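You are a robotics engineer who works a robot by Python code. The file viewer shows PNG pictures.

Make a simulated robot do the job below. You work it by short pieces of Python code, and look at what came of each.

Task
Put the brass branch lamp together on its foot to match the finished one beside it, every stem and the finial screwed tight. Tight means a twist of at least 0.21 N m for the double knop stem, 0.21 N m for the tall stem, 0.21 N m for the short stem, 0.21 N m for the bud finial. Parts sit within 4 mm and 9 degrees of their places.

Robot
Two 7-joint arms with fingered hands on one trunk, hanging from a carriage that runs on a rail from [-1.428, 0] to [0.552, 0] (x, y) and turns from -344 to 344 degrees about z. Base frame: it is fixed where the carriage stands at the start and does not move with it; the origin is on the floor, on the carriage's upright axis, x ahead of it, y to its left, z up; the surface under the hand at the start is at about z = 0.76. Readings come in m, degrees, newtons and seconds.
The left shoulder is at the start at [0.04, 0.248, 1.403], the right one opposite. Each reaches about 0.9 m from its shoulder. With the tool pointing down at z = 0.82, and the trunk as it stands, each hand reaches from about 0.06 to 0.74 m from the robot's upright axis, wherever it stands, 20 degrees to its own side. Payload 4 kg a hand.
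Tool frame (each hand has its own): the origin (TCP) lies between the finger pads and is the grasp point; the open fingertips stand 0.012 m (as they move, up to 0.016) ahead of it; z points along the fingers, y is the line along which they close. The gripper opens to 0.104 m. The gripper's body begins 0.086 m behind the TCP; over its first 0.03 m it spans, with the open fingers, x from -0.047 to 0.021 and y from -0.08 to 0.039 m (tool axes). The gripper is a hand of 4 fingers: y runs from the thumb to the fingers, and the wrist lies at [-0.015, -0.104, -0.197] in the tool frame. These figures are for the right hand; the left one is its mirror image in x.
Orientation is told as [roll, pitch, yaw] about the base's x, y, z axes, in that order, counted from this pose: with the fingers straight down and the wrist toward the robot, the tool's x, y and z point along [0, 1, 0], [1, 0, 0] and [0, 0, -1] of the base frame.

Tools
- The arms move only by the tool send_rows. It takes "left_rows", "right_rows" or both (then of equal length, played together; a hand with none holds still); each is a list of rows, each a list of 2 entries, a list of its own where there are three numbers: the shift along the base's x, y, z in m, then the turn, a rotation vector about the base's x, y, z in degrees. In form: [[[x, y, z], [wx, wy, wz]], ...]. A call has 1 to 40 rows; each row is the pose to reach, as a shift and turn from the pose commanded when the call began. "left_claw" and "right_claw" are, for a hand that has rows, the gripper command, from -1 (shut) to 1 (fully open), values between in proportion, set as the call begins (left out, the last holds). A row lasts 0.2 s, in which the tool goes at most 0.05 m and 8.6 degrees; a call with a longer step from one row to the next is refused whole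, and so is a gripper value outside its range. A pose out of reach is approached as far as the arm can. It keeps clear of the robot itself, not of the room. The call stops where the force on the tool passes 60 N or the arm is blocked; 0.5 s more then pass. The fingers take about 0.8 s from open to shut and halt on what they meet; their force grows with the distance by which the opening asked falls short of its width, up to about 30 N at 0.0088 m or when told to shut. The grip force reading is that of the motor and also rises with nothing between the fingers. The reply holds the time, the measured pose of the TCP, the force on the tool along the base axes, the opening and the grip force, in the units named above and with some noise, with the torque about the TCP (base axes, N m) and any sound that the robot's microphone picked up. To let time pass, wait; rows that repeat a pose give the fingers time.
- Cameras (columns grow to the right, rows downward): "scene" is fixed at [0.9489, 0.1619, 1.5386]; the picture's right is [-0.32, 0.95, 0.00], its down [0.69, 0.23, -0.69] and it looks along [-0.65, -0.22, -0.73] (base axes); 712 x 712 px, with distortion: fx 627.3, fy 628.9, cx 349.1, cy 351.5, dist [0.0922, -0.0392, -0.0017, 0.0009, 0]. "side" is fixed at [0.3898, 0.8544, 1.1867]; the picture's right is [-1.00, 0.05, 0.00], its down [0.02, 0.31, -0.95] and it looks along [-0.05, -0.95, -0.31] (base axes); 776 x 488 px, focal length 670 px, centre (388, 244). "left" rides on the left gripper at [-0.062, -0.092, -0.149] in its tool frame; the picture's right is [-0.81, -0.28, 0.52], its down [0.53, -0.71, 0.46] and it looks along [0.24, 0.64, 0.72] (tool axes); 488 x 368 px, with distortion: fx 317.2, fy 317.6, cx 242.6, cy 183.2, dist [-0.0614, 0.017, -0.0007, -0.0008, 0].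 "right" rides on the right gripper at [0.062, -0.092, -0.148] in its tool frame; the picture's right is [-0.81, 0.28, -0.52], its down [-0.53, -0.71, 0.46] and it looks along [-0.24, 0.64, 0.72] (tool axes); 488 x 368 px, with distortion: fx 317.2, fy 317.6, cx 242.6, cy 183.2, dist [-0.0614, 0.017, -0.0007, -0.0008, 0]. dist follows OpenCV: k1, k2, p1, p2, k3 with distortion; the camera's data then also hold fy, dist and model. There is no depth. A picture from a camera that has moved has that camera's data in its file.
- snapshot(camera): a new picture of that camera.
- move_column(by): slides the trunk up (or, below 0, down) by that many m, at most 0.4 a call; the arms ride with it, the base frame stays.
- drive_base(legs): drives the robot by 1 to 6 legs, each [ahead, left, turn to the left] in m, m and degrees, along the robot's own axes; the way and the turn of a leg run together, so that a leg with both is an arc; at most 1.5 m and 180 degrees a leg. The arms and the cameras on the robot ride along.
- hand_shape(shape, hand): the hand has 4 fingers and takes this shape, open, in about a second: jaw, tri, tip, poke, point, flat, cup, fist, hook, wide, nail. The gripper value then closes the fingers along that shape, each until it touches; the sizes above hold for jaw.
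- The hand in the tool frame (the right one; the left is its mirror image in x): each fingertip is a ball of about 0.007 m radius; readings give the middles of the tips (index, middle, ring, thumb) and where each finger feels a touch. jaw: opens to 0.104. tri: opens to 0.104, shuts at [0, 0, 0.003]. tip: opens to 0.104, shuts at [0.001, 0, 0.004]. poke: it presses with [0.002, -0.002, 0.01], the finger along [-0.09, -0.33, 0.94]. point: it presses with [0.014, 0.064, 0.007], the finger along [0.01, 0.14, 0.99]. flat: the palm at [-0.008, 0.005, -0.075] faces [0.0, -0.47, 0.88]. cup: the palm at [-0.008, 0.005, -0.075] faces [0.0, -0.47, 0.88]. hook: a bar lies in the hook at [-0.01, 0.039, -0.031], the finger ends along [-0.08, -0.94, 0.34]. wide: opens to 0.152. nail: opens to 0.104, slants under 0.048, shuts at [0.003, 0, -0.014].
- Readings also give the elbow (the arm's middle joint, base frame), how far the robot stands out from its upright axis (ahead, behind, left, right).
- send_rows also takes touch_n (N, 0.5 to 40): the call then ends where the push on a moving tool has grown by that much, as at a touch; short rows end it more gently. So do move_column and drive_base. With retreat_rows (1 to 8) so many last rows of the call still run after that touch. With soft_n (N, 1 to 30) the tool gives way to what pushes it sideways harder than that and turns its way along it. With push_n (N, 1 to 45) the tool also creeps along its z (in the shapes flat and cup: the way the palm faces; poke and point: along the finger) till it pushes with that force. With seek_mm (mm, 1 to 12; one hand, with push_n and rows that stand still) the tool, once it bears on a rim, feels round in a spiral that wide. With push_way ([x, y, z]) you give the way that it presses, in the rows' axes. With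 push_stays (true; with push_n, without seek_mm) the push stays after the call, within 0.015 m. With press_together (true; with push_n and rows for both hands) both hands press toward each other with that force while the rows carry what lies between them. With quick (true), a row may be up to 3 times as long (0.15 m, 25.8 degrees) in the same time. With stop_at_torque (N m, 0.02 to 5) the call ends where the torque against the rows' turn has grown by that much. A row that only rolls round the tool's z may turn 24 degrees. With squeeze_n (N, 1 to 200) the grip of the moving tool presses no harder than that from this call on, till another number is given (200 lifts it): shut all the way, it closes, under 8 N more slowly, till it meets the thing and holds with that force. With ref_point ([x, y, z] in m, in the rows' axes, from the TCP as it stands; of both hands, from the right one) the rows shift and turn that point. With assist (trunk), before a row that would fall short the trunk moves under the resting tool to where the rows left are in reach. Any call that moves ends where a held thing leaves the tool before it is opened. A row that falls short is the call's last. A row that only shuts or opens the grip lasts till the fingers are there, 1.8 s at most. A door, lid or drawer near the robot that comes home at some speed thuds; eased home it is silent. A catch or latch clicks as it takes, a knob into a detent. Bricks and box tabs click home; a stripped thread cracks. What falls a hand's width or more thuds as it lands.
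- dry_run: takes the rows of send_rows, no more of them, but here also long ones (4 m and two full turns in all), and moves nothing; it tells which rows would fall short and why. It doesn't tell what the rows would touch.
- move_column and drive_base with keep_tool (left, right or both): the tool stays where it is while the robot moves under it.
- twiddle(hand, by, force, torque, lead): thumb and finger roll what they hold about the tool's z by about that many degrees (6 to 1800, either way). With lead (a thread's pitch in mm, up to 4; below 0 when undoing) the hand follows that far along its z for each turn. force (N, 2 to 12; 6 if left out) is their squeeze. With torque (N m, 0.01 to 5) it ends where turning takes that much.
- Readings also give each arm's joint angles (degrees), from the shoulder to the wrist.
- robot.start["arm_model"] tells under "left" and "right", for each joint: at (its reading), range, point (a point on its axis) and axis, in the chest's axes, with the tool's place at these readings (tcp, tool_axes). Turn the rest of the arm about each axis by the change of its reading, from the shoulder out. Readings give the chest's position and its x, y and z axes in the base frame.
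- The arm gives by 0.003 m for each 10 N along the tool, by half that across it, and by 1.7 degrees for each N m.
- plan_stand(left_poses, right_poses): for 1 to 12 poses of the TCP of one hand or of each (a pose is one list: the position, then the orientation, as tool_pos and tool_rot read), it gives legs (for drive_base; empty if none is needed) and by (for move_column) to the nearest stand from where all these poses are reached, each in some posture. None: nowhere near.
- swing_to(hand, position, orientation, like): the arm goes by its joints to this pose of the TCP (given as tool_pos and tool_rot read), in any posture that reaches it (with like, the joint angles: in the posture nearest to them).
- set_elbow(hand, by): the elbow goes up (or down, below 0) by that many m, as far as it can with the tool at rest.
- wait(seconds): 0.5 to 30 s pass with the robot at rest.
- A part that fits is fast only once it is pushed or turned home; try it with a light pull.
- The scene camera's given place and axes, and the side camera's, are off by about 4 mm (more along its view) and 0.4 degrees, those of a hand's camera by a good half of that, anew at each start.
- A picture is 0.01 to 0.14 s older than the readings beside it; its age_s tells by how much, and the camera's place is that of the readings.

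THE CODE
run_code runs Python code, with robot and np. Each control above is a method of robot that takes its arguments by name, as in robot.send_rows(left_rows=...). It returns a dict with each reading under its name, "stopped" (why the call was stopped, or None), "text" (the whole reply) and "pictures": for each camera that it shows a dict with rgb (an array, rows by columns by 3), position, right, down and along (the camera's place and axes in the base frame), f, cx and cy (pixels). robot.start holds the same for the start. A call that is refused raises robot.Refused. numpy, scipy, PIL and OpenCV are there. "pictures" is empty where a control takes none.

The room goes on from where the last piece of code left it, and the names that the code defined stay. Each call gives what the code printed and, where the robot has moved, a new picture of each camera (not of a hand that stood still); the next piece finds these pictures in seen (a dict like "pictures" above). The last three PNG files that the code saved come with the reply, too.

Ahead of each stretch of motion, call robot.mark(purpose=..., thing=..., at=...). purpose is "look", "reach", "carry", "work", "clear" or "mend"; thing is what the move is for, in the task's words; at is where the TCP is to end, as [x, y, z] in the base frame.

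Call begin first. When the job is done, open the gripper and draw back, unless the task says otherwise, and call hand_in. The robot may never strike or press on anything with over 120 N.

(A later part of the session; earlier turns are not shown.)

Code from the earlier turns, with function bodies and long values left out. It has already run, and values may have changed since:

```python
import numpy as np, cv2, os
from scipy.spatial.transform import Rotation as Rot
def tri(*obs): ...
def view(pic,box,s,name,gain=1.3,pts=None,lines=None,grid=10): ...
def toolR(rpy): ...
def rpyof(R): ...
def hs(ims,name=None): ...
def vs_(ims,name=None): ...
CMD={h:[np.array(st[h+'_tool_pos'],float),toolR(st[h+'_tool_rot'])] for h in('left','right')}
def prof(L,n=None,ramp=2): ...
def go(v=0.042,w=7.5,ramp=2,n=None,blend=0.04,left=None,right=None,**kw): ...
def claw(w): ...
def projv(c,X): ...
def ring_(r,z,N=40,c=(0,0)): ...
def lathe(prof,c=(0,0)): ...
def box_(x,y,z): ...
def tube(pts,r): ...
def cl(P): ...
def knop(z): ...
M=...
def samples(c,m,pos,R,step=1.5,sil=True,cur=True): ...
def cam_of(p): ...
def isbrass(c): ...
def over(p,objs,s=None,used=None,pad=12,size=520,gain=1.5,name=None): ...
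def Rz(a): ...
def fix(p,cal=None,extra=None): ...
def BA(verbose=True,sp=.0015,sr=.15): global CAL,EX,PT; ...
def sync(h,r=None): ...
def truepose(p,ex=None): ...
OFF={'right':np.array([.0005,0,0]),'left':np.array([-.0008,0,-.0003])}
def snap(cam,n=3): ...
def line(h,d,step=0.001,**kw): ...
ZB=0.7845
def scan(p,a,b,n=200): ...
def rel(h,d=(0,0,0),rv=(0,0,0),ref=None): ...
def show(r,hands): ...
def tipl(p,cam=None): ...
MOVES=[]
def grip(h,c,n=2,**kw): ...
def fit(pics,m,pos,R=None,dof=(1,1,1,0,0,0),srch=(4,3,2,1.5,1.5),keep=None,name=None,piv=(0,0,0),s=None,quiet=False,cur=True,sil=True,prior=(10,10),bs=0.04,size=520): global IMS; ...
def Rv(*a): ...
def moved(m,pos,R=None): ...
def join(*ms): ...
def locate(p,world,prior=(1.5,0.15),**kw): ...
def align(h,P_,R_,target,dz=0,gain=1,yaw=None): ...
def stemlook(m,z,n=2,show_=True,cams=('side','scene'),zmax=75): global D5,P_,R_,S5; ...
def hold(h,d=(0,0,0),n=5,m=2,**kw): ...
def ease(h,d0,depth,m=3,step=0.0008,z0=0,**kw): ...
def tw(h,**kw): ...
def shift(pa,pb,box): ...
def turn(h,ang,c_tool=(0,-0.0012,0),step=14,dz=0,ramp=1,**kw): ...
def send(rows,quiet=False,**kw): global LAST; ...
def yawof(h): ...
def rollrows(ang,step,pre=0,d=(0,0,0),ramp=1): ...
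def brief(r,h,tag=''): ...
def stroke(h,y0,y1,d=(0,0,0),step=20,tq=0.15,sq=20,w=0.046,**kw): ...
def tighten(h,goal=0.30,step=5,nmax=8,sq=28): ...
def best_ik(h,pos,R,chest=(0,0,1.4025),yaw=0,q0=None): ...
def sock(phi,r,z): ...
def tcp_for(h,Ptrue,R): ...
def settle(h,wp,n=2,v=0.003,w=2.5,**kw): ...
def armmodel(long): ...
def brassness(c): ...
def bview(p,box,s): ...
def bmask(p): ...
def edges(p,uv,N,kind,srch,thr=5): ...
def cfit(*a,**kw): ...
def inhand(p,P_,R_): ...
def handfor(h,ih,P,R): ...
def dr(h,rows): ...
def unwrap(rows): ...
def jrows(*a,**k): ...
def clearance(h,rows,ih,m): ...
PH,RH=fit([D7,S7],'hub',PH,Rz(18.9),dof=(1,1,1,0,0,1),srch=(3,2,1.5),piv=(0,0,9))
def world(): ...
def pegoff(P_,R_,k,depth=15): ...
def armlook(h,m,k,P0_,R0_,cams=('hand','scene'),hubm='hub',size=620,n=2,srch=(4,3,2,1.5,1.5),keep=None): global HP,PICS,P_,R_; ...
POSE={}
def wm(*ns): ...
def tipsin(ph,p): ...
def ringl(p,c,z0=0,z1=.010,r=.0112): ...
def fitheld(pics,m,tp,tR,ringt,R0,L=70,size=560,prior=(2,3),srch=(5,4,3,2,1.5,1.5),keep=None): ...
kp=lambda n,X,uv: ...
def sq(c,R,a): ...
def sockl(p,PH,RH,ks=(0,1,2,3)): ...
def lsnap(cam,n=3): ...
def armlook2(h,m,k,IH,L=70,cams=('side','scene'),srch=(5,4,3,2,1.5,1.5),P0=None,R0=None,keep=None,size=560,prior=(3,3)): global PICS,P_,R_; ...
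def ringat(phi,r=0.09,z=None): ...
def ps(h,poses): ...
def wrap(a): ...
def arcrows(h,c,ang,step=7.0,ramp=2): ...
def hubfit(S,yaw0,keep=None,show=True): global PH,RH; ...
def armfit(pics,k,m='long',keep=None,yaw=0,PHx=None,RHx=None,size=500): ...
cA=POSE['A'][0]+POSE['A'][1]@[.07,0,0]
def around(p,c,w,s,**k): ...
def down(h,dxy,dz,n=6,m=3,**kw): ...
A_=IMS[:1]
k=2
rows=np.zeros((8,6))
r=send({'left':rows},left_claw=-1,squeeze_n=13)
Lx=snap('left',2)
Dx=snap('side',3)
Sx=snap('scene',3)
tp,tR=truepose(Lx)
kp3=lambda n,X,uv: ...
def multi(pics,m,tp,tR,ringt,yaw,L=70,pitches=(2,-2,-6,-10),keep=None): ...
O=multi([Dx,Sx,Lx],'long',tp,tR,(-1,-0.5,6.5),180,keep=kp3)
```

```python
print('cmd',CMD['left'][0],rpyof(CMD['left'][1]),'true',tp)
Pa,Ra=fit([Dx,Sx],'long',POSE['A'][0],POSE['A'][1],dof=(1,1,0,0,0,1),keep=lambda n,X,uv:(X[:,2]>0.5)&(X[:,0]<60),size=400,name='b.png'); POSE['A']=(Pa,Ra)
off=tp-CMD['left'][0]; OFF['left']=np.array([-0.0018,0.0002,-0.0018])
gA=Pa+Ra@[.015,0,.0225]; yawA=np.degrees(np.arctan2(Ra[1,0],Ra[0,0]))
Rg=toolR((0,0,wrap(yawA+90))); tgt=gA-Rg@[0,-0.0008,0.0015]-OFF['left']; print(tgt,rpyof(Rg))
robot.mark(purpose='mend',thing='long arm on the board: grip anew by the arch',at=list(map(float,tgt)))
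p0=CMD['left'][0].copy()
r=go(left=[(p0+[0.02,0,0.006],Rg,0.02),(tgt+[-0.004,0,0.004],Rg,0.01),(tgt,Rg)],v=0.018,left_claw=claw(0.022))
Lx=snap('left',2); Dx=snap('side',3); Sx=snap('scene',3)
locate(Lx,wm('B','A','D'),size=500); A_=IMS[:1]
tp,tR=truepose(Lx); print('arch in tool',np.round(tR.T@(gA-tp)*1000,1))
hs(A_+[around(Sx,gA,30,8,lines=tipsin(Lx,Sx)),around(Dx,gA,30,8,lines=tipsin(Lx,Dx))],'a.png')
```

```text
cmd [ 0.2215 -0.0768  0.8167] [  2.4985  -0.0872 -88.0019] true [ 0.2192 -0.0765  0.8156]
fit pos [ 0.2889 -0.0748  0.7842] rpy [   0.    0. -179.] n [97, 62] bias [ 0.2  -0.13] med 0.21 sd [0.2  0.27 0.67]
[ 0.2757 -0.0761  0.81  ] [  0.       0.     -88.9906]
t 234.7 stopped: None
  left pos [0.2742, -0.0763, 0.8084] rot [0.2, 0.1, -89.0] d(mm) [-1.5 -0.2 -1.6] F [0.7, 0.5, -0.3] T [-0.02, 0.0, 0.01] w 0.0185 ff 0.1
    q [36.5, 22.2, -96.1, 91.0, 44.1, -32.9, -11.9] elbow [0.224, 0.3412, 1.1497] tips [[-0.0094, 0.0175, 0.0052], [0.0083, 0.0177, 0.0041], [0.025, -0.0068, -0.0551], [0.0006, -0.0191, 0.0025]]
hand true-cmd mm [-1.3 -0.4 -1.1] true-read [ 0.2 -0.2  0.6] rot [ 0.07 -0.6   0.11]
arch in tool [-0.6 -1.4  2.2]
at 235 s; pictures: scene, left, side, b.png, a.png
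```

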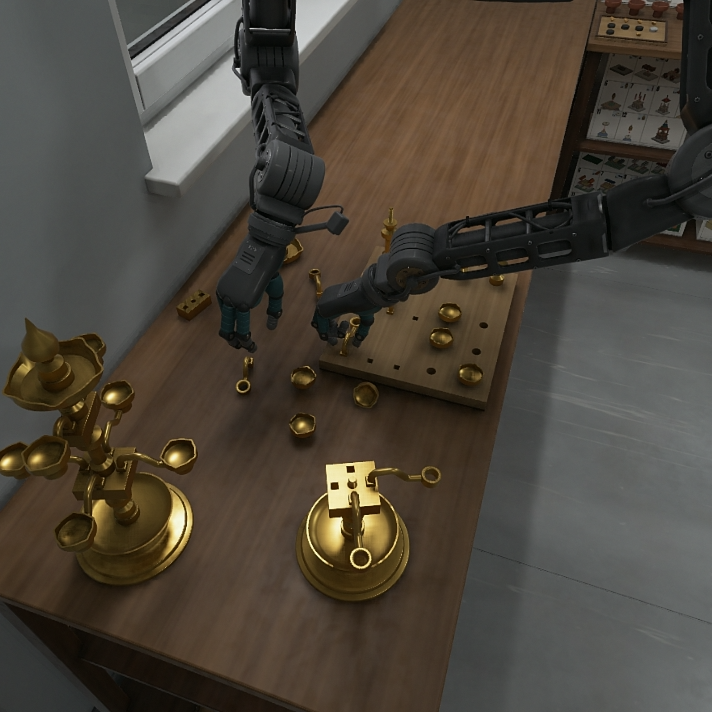

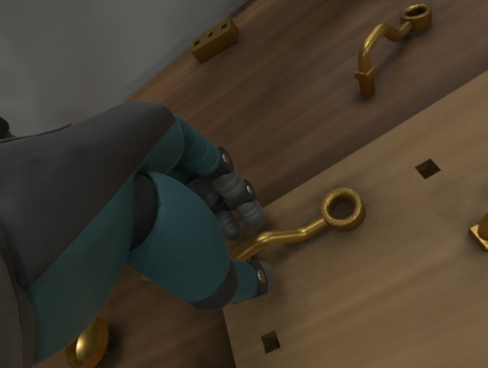

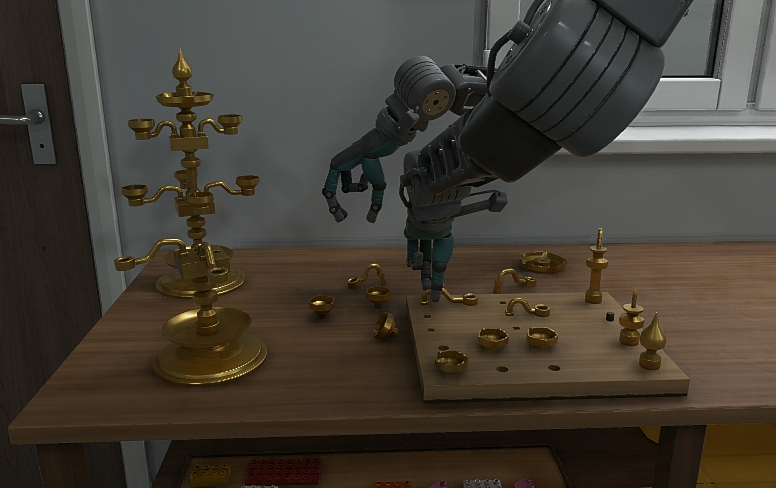

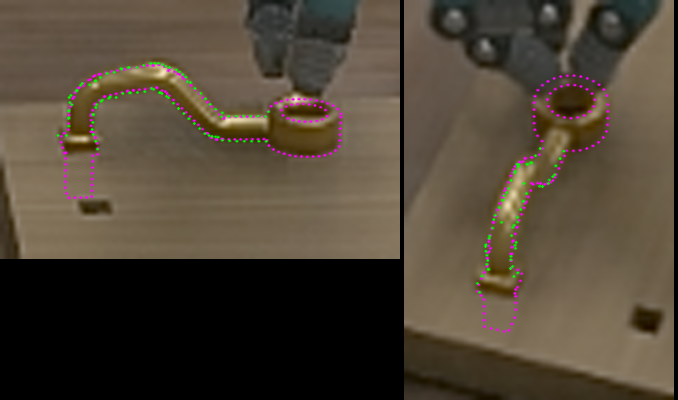

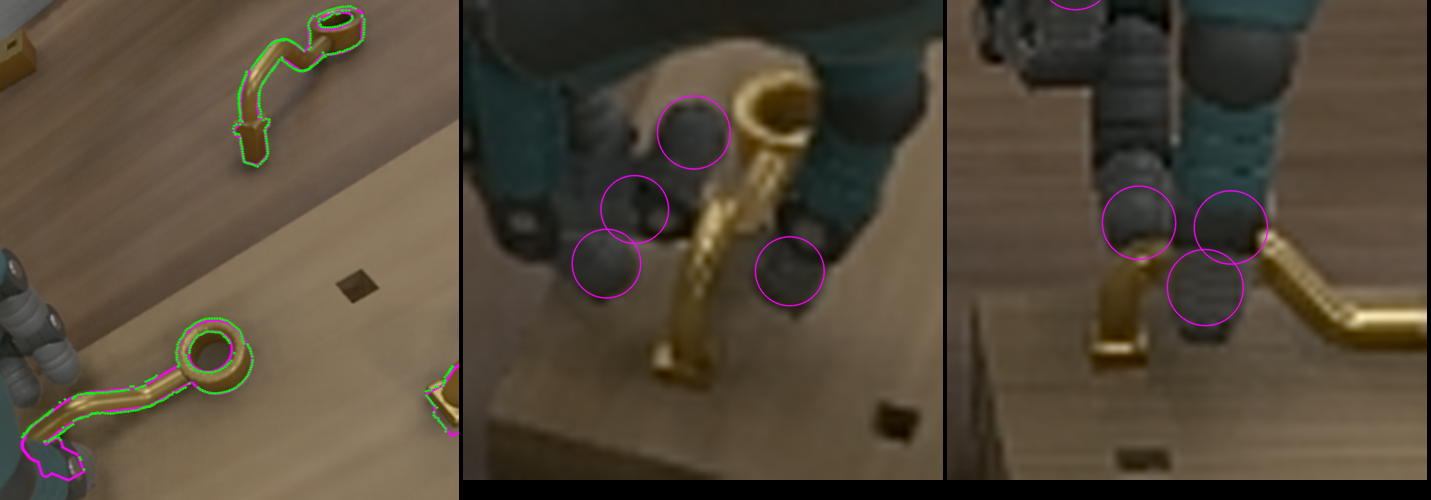

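```python
r=hold('left',(0,0.4,-1.0),n=3,m=1,left_claw=-1,squeeze_n=10)
Lx=snap('left',2); Dx=snap('side',3); Sx=snap('scene',3)
hs([view(Lx,(180,150,400,330),3,None,grid=0),around(Sx,gA,30,8),around(Dx,gA,30,8)],'a.png')
```

```text
t 236.0 stopped: None
  left pos [0.2732, -0.076, 0.8062] rot [0.2, 0.1, -89.0] d(mm) [-2.5 -0.3 -2.8] F [-0.7, -0.3, 0.2] T [-0.04, -0.01, 0.01] w 0.002 ff 10.8
    q [36.4, 22.1, -96.1, 90.8, 44.0, -32.7, -11.9] elbow [0.2231, 0.3397, 1.152] tips [[-0.0084, 0.0066, 0.0041], [0.0093, 0.0089, 0.0042], [0.0251, -0.0064, -0.0576], [0.001, -0.0087, 0.0029]]
  | left_mean force: [0.1, -0.24, 0.07]
  | left_touch: [[-0.0091, 0.003, 0.0025], [0.0089, 0.0047, 0.0024], -, [0.0004, -0.004, 0.0013]]
  | right_mean force: [-0.19, 0.0, -0.05]
at 236 s; pictures: scene, left, side, a.png
```

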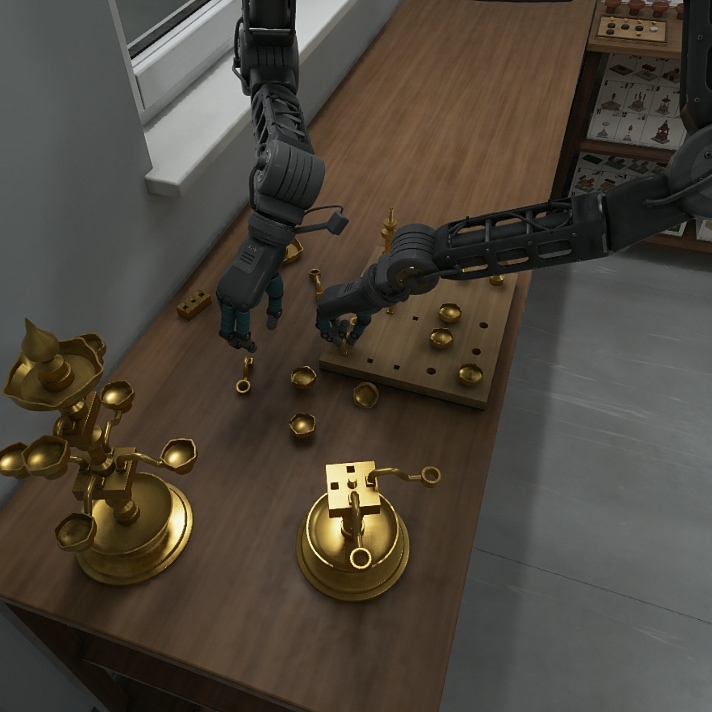

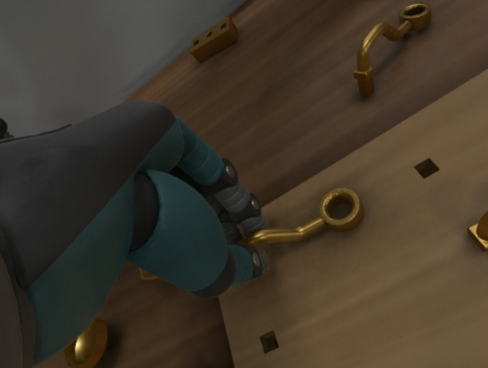

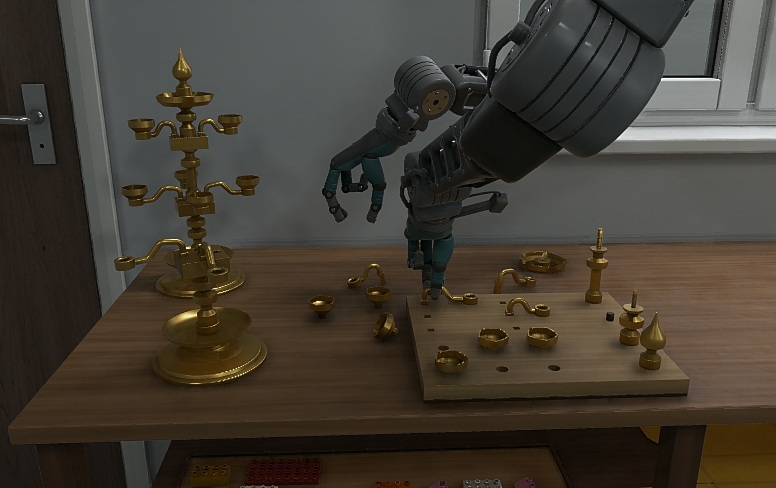

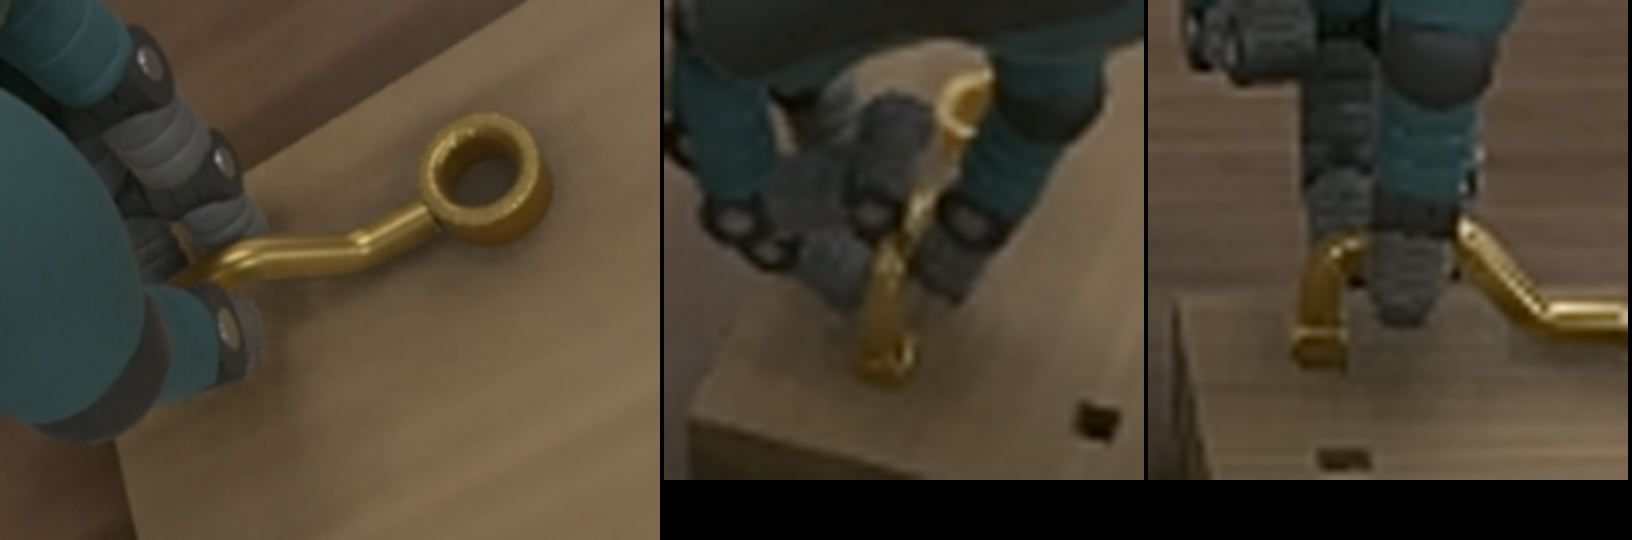

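```python
robot.mark(purpose='carry',thing='long arm to the square hub',at=[0.555,0.024,0.932])
rows=np.zeros((7,6)); rows[:,2]=np.cumsum([2,3,4,5,6,6,4])/1000
r=send({'left':rows})
Lx=snap('left',2); Dx=snap('side',3); Sx=snap('scene',3)
locate(Lx,wm('B','D'),size=500)
tp,tR=truepose(Lx)
kpa=lambda n,X,uv:(X[:,0]>27) if n=='left' else ((X[:,0]<5)|(X[:,0]>29)) if n=='side' else (X[:,0]<20)
P_,R_=fit([Dx,Sx,Lx],'long',Pa+[0,0,0.030],Ra,dof=(1,1,1,1,1,1),piv=(15,0,22),srch=(5,4,3,2,1.5,1.2),prior=(2,4),size=560,keep=kpa,name='a.png')
IH=inhand(Lx,P_,R_); print(IH[0]*1000,Rot.from_matrix(IH[1]).as_euler('xyz',degrees=True), 'arch',(IH[0]+IH[1]@[.015,0,.0225])*1000)
```

```text
t 237.8 stopped: None
  left pos [0.274, -0.0762, 0.8376] rot [0.2, 0.0, -89.0] d(mm) [-1.7 -0.5 -1.4] F [-0.3, -0.8, 0.0] T [0.0, 0.02, -0.01] w 0.0 ff 9.6
    q [37.5, 24.2, -94.7, 96.7, 43.1, -36.7, -9.7] elbow [0.2271, 0.3519, 1.1592] tips [[-0.009, 0.0042, 0.0041], [0.0103, 0.004, 0.0024], [0.0256, -0.0041, -0.0648], [-0.0004, -0.0022, 0.0018]]
hand true-cmd mm [-0.3  0.5 -1.7] true-read [ 1.4  1.1 -0.3] rot [-0.12 -0.11 -0.25]
fit pos [ 0.289  -0.0762  0.8156] rpy [ -1.9   3.  179.1] n [42, 32, 20] bias [-0.02 -0.03 -0.  ] med 0.23 sd [0.37 0.26 0.4  1.48 0.65 0.61]
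[13.4587  1.1817 21.7959] [ 178.0269   -2.6573 -178.3873] arch [-2.5832  1.505   0.0289]
at 238 s; pictures: scene, left, side, a.png
```

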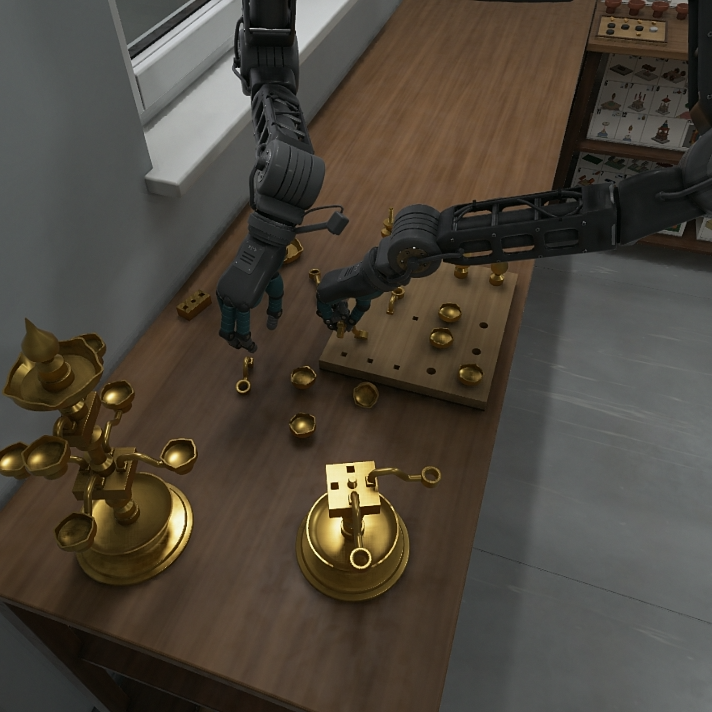

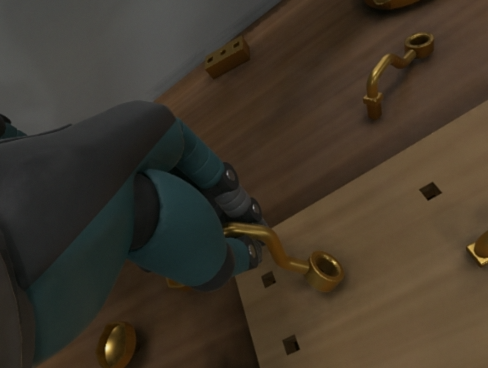

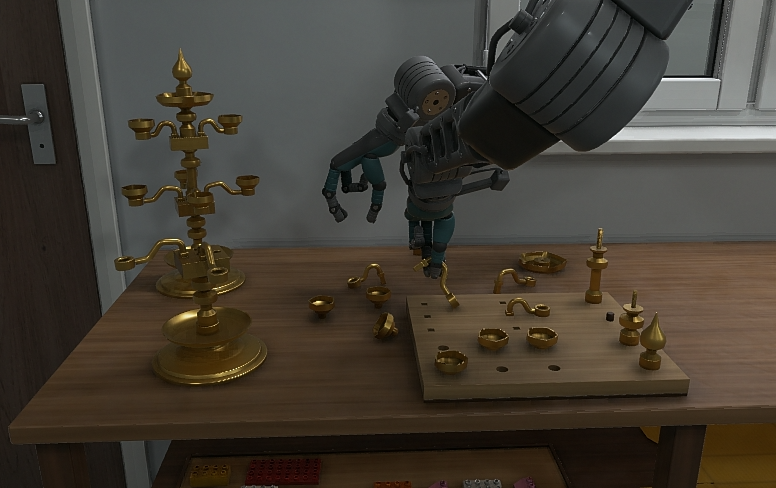

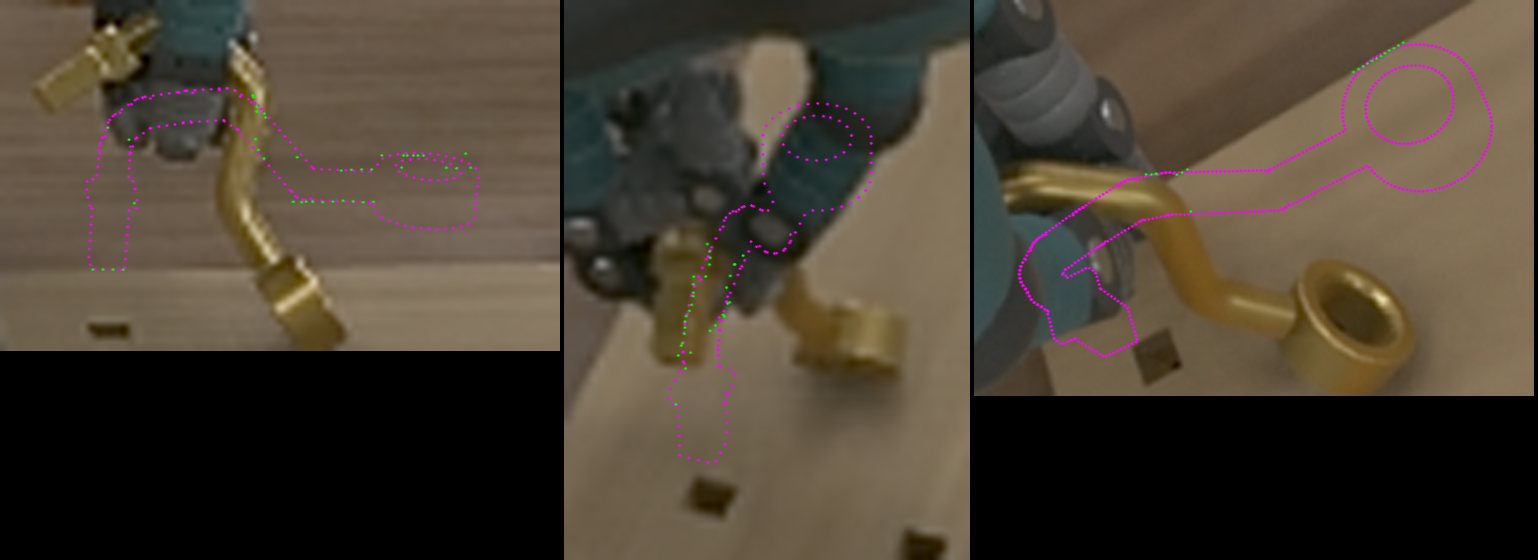

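```python
Dx=snap('side',5); Sx=snap('scene',5)
R0=Rot.from_euler('xyz',[0,56,176],degrees=True).as_matrix()
rc=tri([Dx,Sx,Lx],[(451.5,299.5),(360.5,334),(325,272)]) if False else None
hs([view(Dx,(400,235,480,320),8,None),view(Sx,(315,295,385,360),10,None)],'a.png'); view(Lx,(140,170,380,320),5,'b.png',grid=20)
```

```text
at 238 s; pictures: a.png, b.png
```

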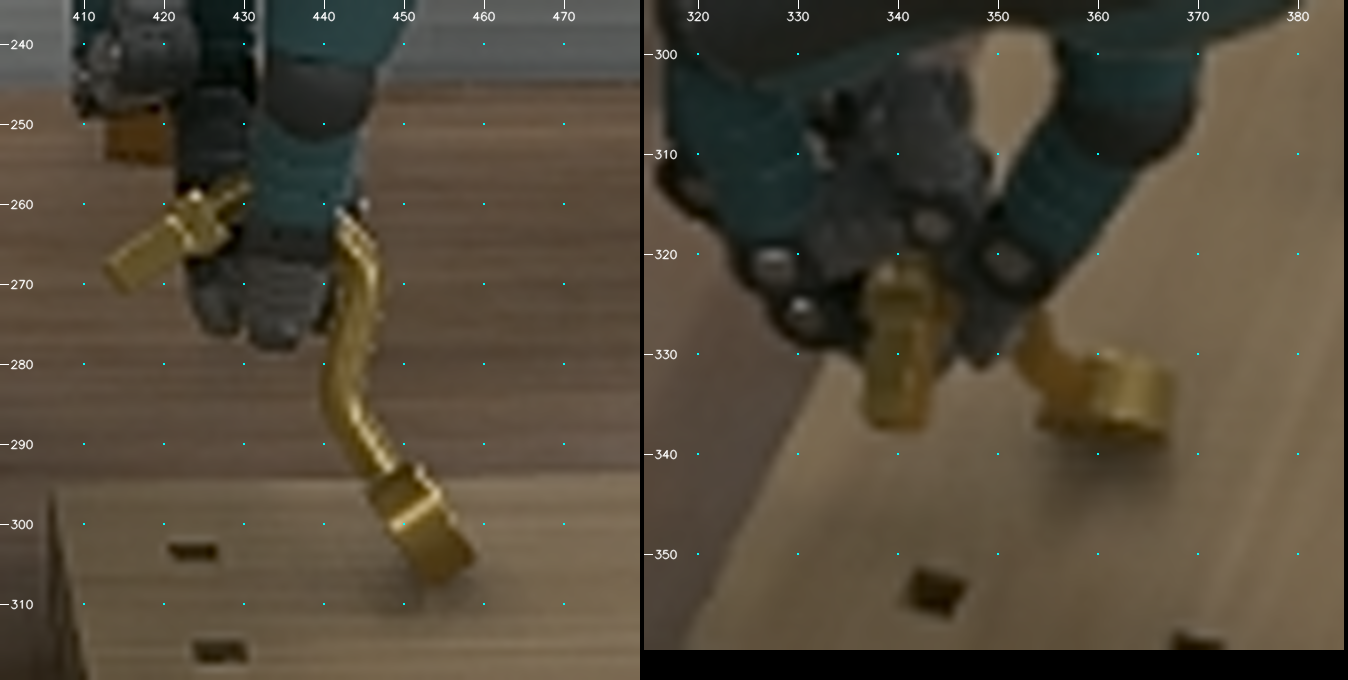

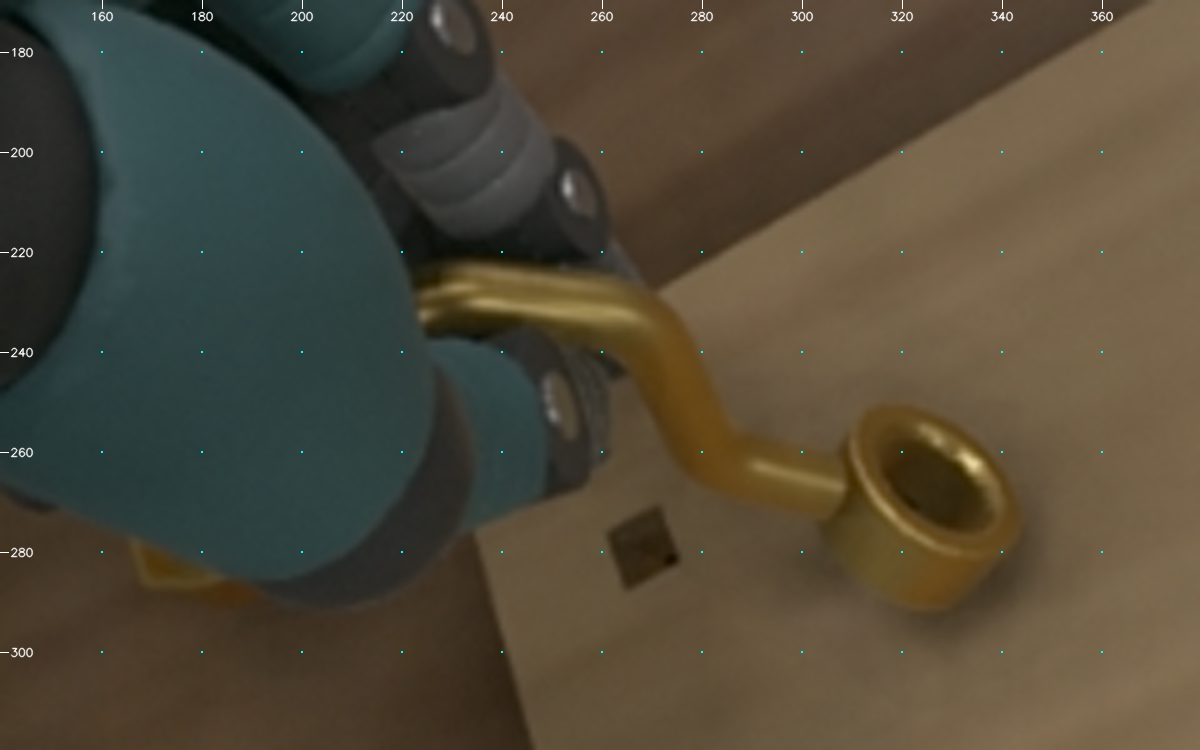

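```python
rc,e=tri((cam_of(Dx),(452,300)),(cam_of(Sx),(361,334)),(cam_of(Lx),(323,271))); print(rc,e)
pt,e=tri((cam_of(Dx),(414.5,269)),(cam_of(Sx),(339.7,335))); print(pt,e,np.linalg.norm(pt-rc))
co,e=tri((cam_of(Dx),(423.5,262.7)),(cam_of(Sx),(340,324.5))); print(co,e)
Am=np.array([[.07,0,.005],[0,0,-.015],[0,0,0.001]]); Bm=np.array([rc,pt,co])
R0=Rot.align_vectors(Bm-Bm.mean(0),Am-Am.mean(0))[0].as_matrix(); P0=Bm.mean(0)-R0@Am.mean(0)
kph=lambda n,X,uv:((X[:,0]>8)|(X[:,2]<-10)) if n=='left' else ((X[:,2]<8)|(X[:,0]>20)) if n=='side' else (X[:,0]>40)|(X[:,2]<3)&(X[:,0]<10)
P_,R_=fit([Dx,Sx,Lx],'long',P0,R0,dof=(1,1,1,1,1,1),piv=(35,0,5),srch=(5,4,3,2,1.5,1.2),prior=(2,6),size=560,keep=kph,name='a.png')
V=np.vstack(M['long']['prims'])@R_.T+P_; print('lowest',V[V[:,2].argmin()],(V[:,2].min()-ZB)*1000)
IH=inhand(Lx,P_,R_)
for q in ([0,0,-15],[0,0,0],[0,0,12],[1.5,0,17],[6,0,20.7],[15,0,22.5],[24,0,23.5],[29,0,20.5],[43,0,5.5],[70,0,5]): print(q,np.round((IH[0]+IH[1]@np.array(q)/1000)*1000,1),np.round(P_+R_@np.array(q)/1000,4))
```

```text
[ 0.2489 -0.057   0.7978] [array([ 0. , -0.3]), array([0.4, 0.5]), array([-0.1, -1.2])]
[ 0.3028 -0.0758  0.8411] [array([ 0.5, -0.5]), array([-0. ,  0.7])] 0.07169386867573994
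[ 0.289  -0.0801  0.8494] [array([ 0.6, -0.7]), array([-0. ,  0.8])]
fit pos [ 0.293  -0.0783  0.8485] rpy [-37.1  49.5 149.3] n [112, 65, 212] bias [-0.06  0.   -0.02] med 0.27 sd [0.08 0.12 0.19 0.34 0.23 0.46]
lowest [ 0.2483 -0.0565  0.7856] 1.1150292649633187
[0, 0, -15] [30.1  0.4 -3.2] [ 0.3054 -0.0751  0.8407]
[0, 0, 0] [ 17.6   3.4 -11. ] [ 0.293  -0.0783  0.8485]
[0, 0, 12] [  7.7   5.8 -17.3] [ 0.283  -0.0808  0.8547]
[1.5, 0, 17] [  2.7   6.3 -18.7] [ 0.2781 -0.0814  0.8561]
[6, 0, 20.7] [ -2.9   5.5 -17.3] [ 0.2725 -0.0806  0.8546]
[15, 0, 22.5] [ -9.4   2.8 -11.4] [ 0.266  -0.078   0.8487]
[24, 0, 23.5] [-15.2  -0.1  -5.1] [ 0.2601 -0.0753  0.8424]
[29, 0, 20.5] [-15.5  -2.4   0.3] [ 0.2598 -0.073   0.837 ]
[43, 0, 5.5] [-10.9 -10.1  18.7] [ 0.2644 -0.0652  0.8186]
[70, 0, 5] [-25.5 -19.4  39.4] [ 0.2498 -0.0561  0.7978]
at 238 s; pictures: a.png
```

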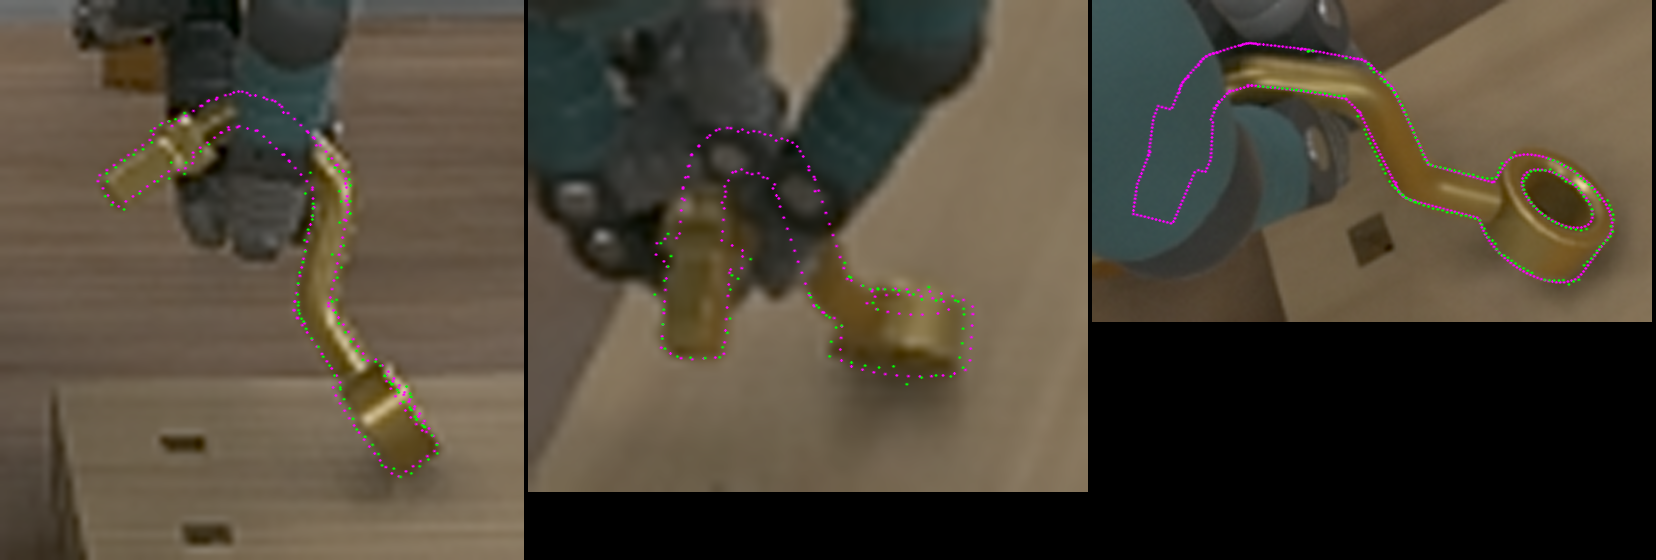

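```python
cc=np.array([0.2483,-0.0565,ZB]); v=tp-cc; az0=np.degrees(np.arctan2(v[1],v[0])); el0=np.degrees(np.arcsin(v[2]/np.linalg.norm(v))); r0=np.linalg.norm(v); print(az0,el0,r0)
s=prof(22,ramp=2); rows=np.zeros((len(s),6))
for i,t in enumerate(s):
    az=az0+(80-az0)*t; el=el0+(21-el0)*np.clip((t-0.15)/0.85,0,1)**1.1; rr=r0+(0.063-r0)*t
    rows[i,:3]=cc+rr*np.array([np.cos(np.radians(el))*np.cos(np.radians(az)),np.cos(np.radians(el))*np.sin(np.radians(az)),np.sin(np.radians(el))])-tp
    x=(az-1)/10; rows[i,5]=10*np.logaddexp(0,x*2)/2
rows[:,5]-=rows[0,5]*(1-s); 
dr('left',rows); print(np.round(rows[::3]*[1000,1000,1000,1,1,1],1))
robot.mark(purpose='mend',thing='long arm that slid in the fingers: stand it on the board',at=list(map(float,CMD['left'][0]+rows[-1,:3])))
r=send({'left':rows})
Lx=snap('left',2); Dx=snap('side',3); Sx=snap('scene',3)
g=np.array([0.255,-0.015,0.80])
hs([view(Lx,(120,130,420,368),2.2,None,grid=0),around(Sx,g,40,6.5),around(Dx,g,40,6.5)],'a.png')
```

```text
-34.56276403243825 58.121291147035876 0.06222825856998201
24 every row is in reach
[[  0.6   0.8   0.    0.    0.    0. ]
 [  4.1   8.    0.1   0.    0.    0.1]
 [  9.8  16.5  -2.5   0.    0.    1.8]
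 [ 13.8  27.5  -6.3   0.    0.   11.8]
 [ 14.   40.4 -10.8   0.    0.   26.9]
 [  9.8  53.6 -16.    0.    0.   42.5]
 [  0.9  65.6 -21.8   0.    0.   58.2]
 [-11.9  74.5 -28.1   0.    0.   73.8]]
t 243.1 stopped: None
  left pos [0.2549, 0.0005, 0.8059] rot [0.3, 0.2, -10.0] d(mm) [-3.9 -0.4 -2.9] F [0.0, -0.3, -0.8] T [0.0, -0.03, 0.0] w 0.0 ff 4.1
    q [-9.4, 20.7, -61.9, 102.9, -32.5, -61.3, 65.2] elbow [0.0025, 0.3373, 1.0924] tips [[-0.0081, 0.0039, 0.0044], [0.0089, 0.005, 0.0034], [0.025, -0.0045, -0.0636], [-0.0003, -0.0056, 0.0026]]
at 243 s; pictures: scene, left, side, a.png
```

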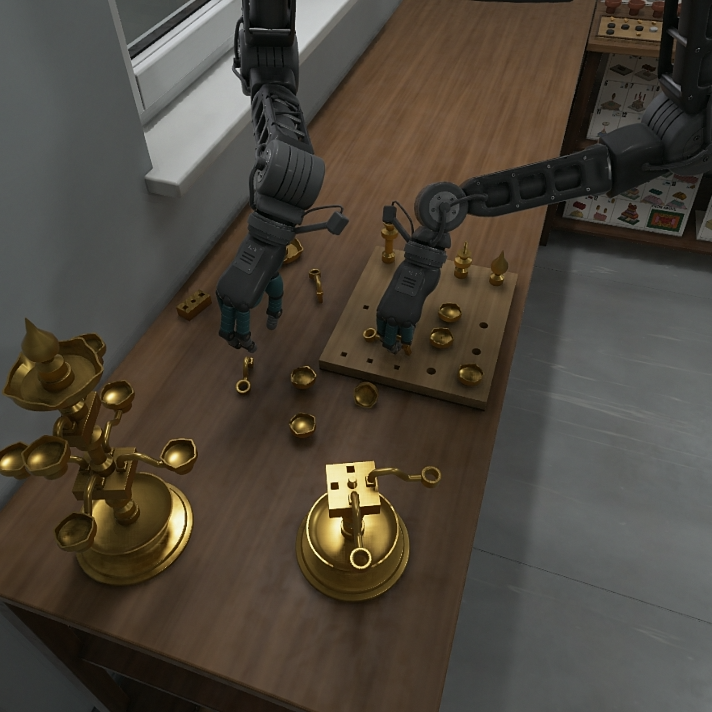

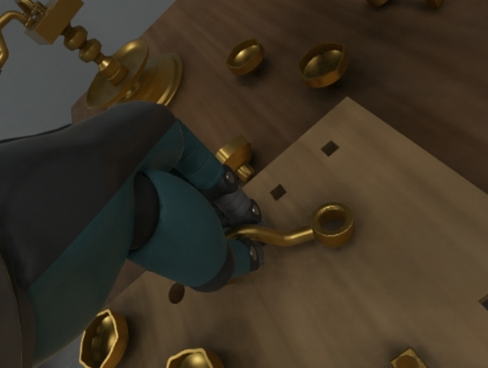

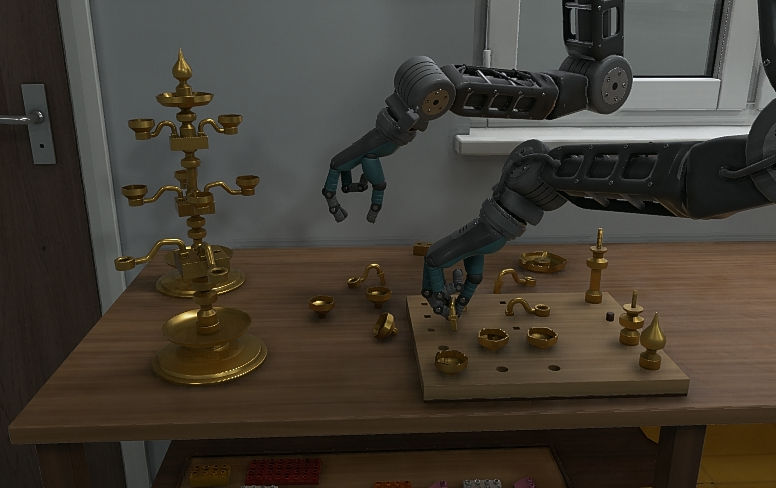

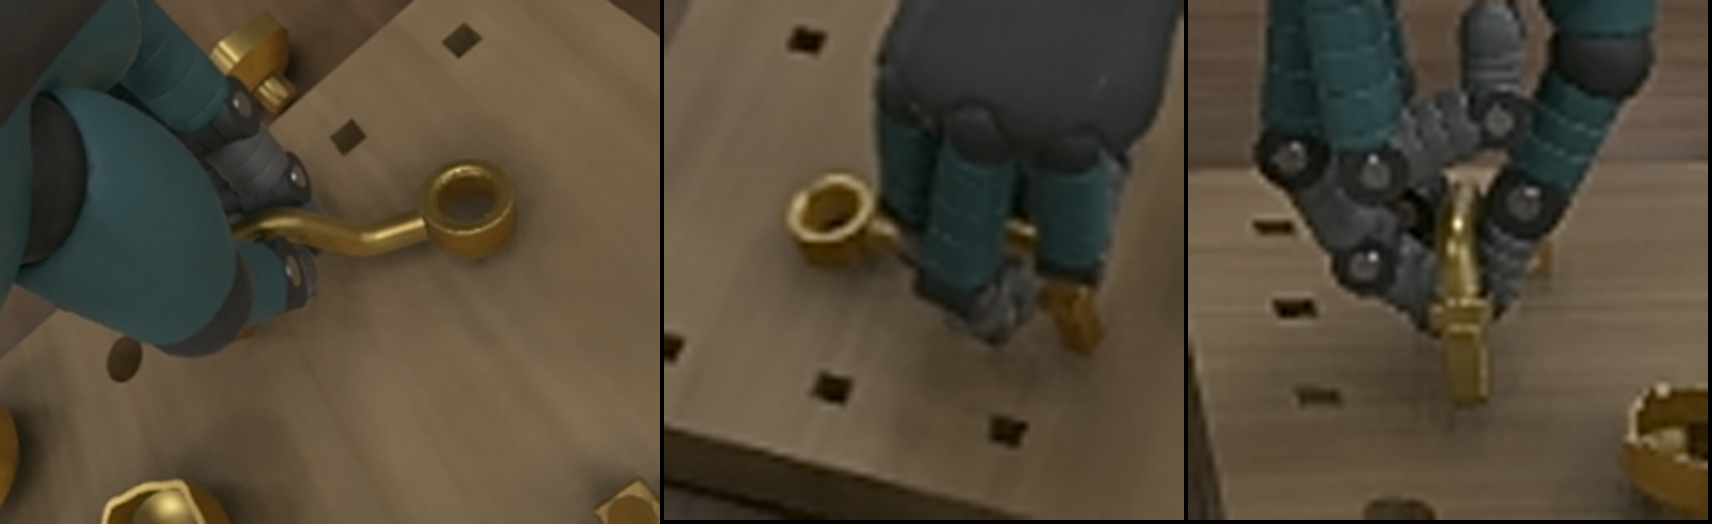

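```python
locate(Lx,wm('B'),size=500) if False else None
R0=Rot.from_euler('xyz',[0,14,-100],degrees=True).as_matrix()
rc,e=tri((cam_of(Lx),(333,223)),(cam_of(Sx),(370.5,334.5))); print(rc,e)
kps=lambda n,X,uv:(X[:,0]>24) if n=='left' else (X[:,0]<10) if n=='side' else (X[:,0]>55)|(X[:,2]<0)&(X[:,0]<10)
P_,R_=fit([Dx,Sx,Lx],'long',rc-R0@[.07,0,.005],R0,dof=(1,1,1,1,1,1),piv=(35,0,5),srch=(5,4,3,2,1.5,1.2),prior=(2,6),size=500,keep=kps,name='b.png')
tipz=(P_+R_@[.0037,0,-.015])[2]-ZB; print('peg edge over board',tipz*1000)
dz=min(7.5,tipz*1000*0.85+2.5)
r=line('left',(0,0,-dz/1000),step=0.002)
r=grip('left',claw(0.030),2)
Lx=snap('left',2); Dx=snap('side',3); Sx=snap('scene',3)
hs([view(Lx,(120,130,420,368),2.2,None,grid=0),around(Sx,g,40,6.5),around(Dx,g,40,6.5)],'a.png')
```

```text
[ 0.2403 -0.0441  0.7938] [array([-0.5,  0.6]), array([-0.2, -0. ])]
fit pos [0.2593 0.0228 0.8034] rpy [  -0.3   14.  -106.2] n [42, 50, 166] bias [ 0.09 -0.04 -0.59] med 0.31 sd [0.12 0.09 0.26 0.34 0.56 0.23]
peg edge over board 3.4716749008228964
t 244.5 stopped: stopped in row 3 (left hand): the held thing left the tool; the commanded pose is now the measured one
  left pos [0.2548, 0.0015, 0.8017] rot [0.3, 0.1, -10.1] d(mm) [-4.   0.6 -2.9] F [-0.5, 0.2, -0.7] T [-0.03, 0.0, -0.05] w 0.0 ff 6.3
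    q [-9.3, 20.5, -61.9, 102.0, -32.8, -60.6, 65.6] elbow [0.0039, 0.3357, 1.0914] tips [[-0.0081, 0.0039, 0.0044], [0.0091, 0.0039, 0.0029], [0.0256, -0.0049, -0.0649], [-0.0004, -0.0039, 0.0025]]
t 245.6 stopped: None
  left pos [0.2548, 0.0016, 0.8017] rot [0.3, 0.1, -10.0] d(mm) [-4.   0.7 -2.9] F [-0.6, -0.2, -0.2] T [0.0, 0.05, 0.01] w 0.0288 ff 0.0
    q [-9.3, 20.5, -61.9, 102.0, -32.8, -60.6, 65.6] elbow [0.0039, 0.3357, 1.0914] tips [[-0.0097, 0.0221, 0.0034], [0.0093, 0.0211, 0.0026], [0.025, -0.0073, -0.0553], [0.0003, -0.0233, 0.0032]]
  | left_mean force: [0.09, -0.04, -0.08]
  | right_mean force: [-0.06, -0.18, 0.0]
at 246 s; pictures: scene, left, side, b.png, a.png
```

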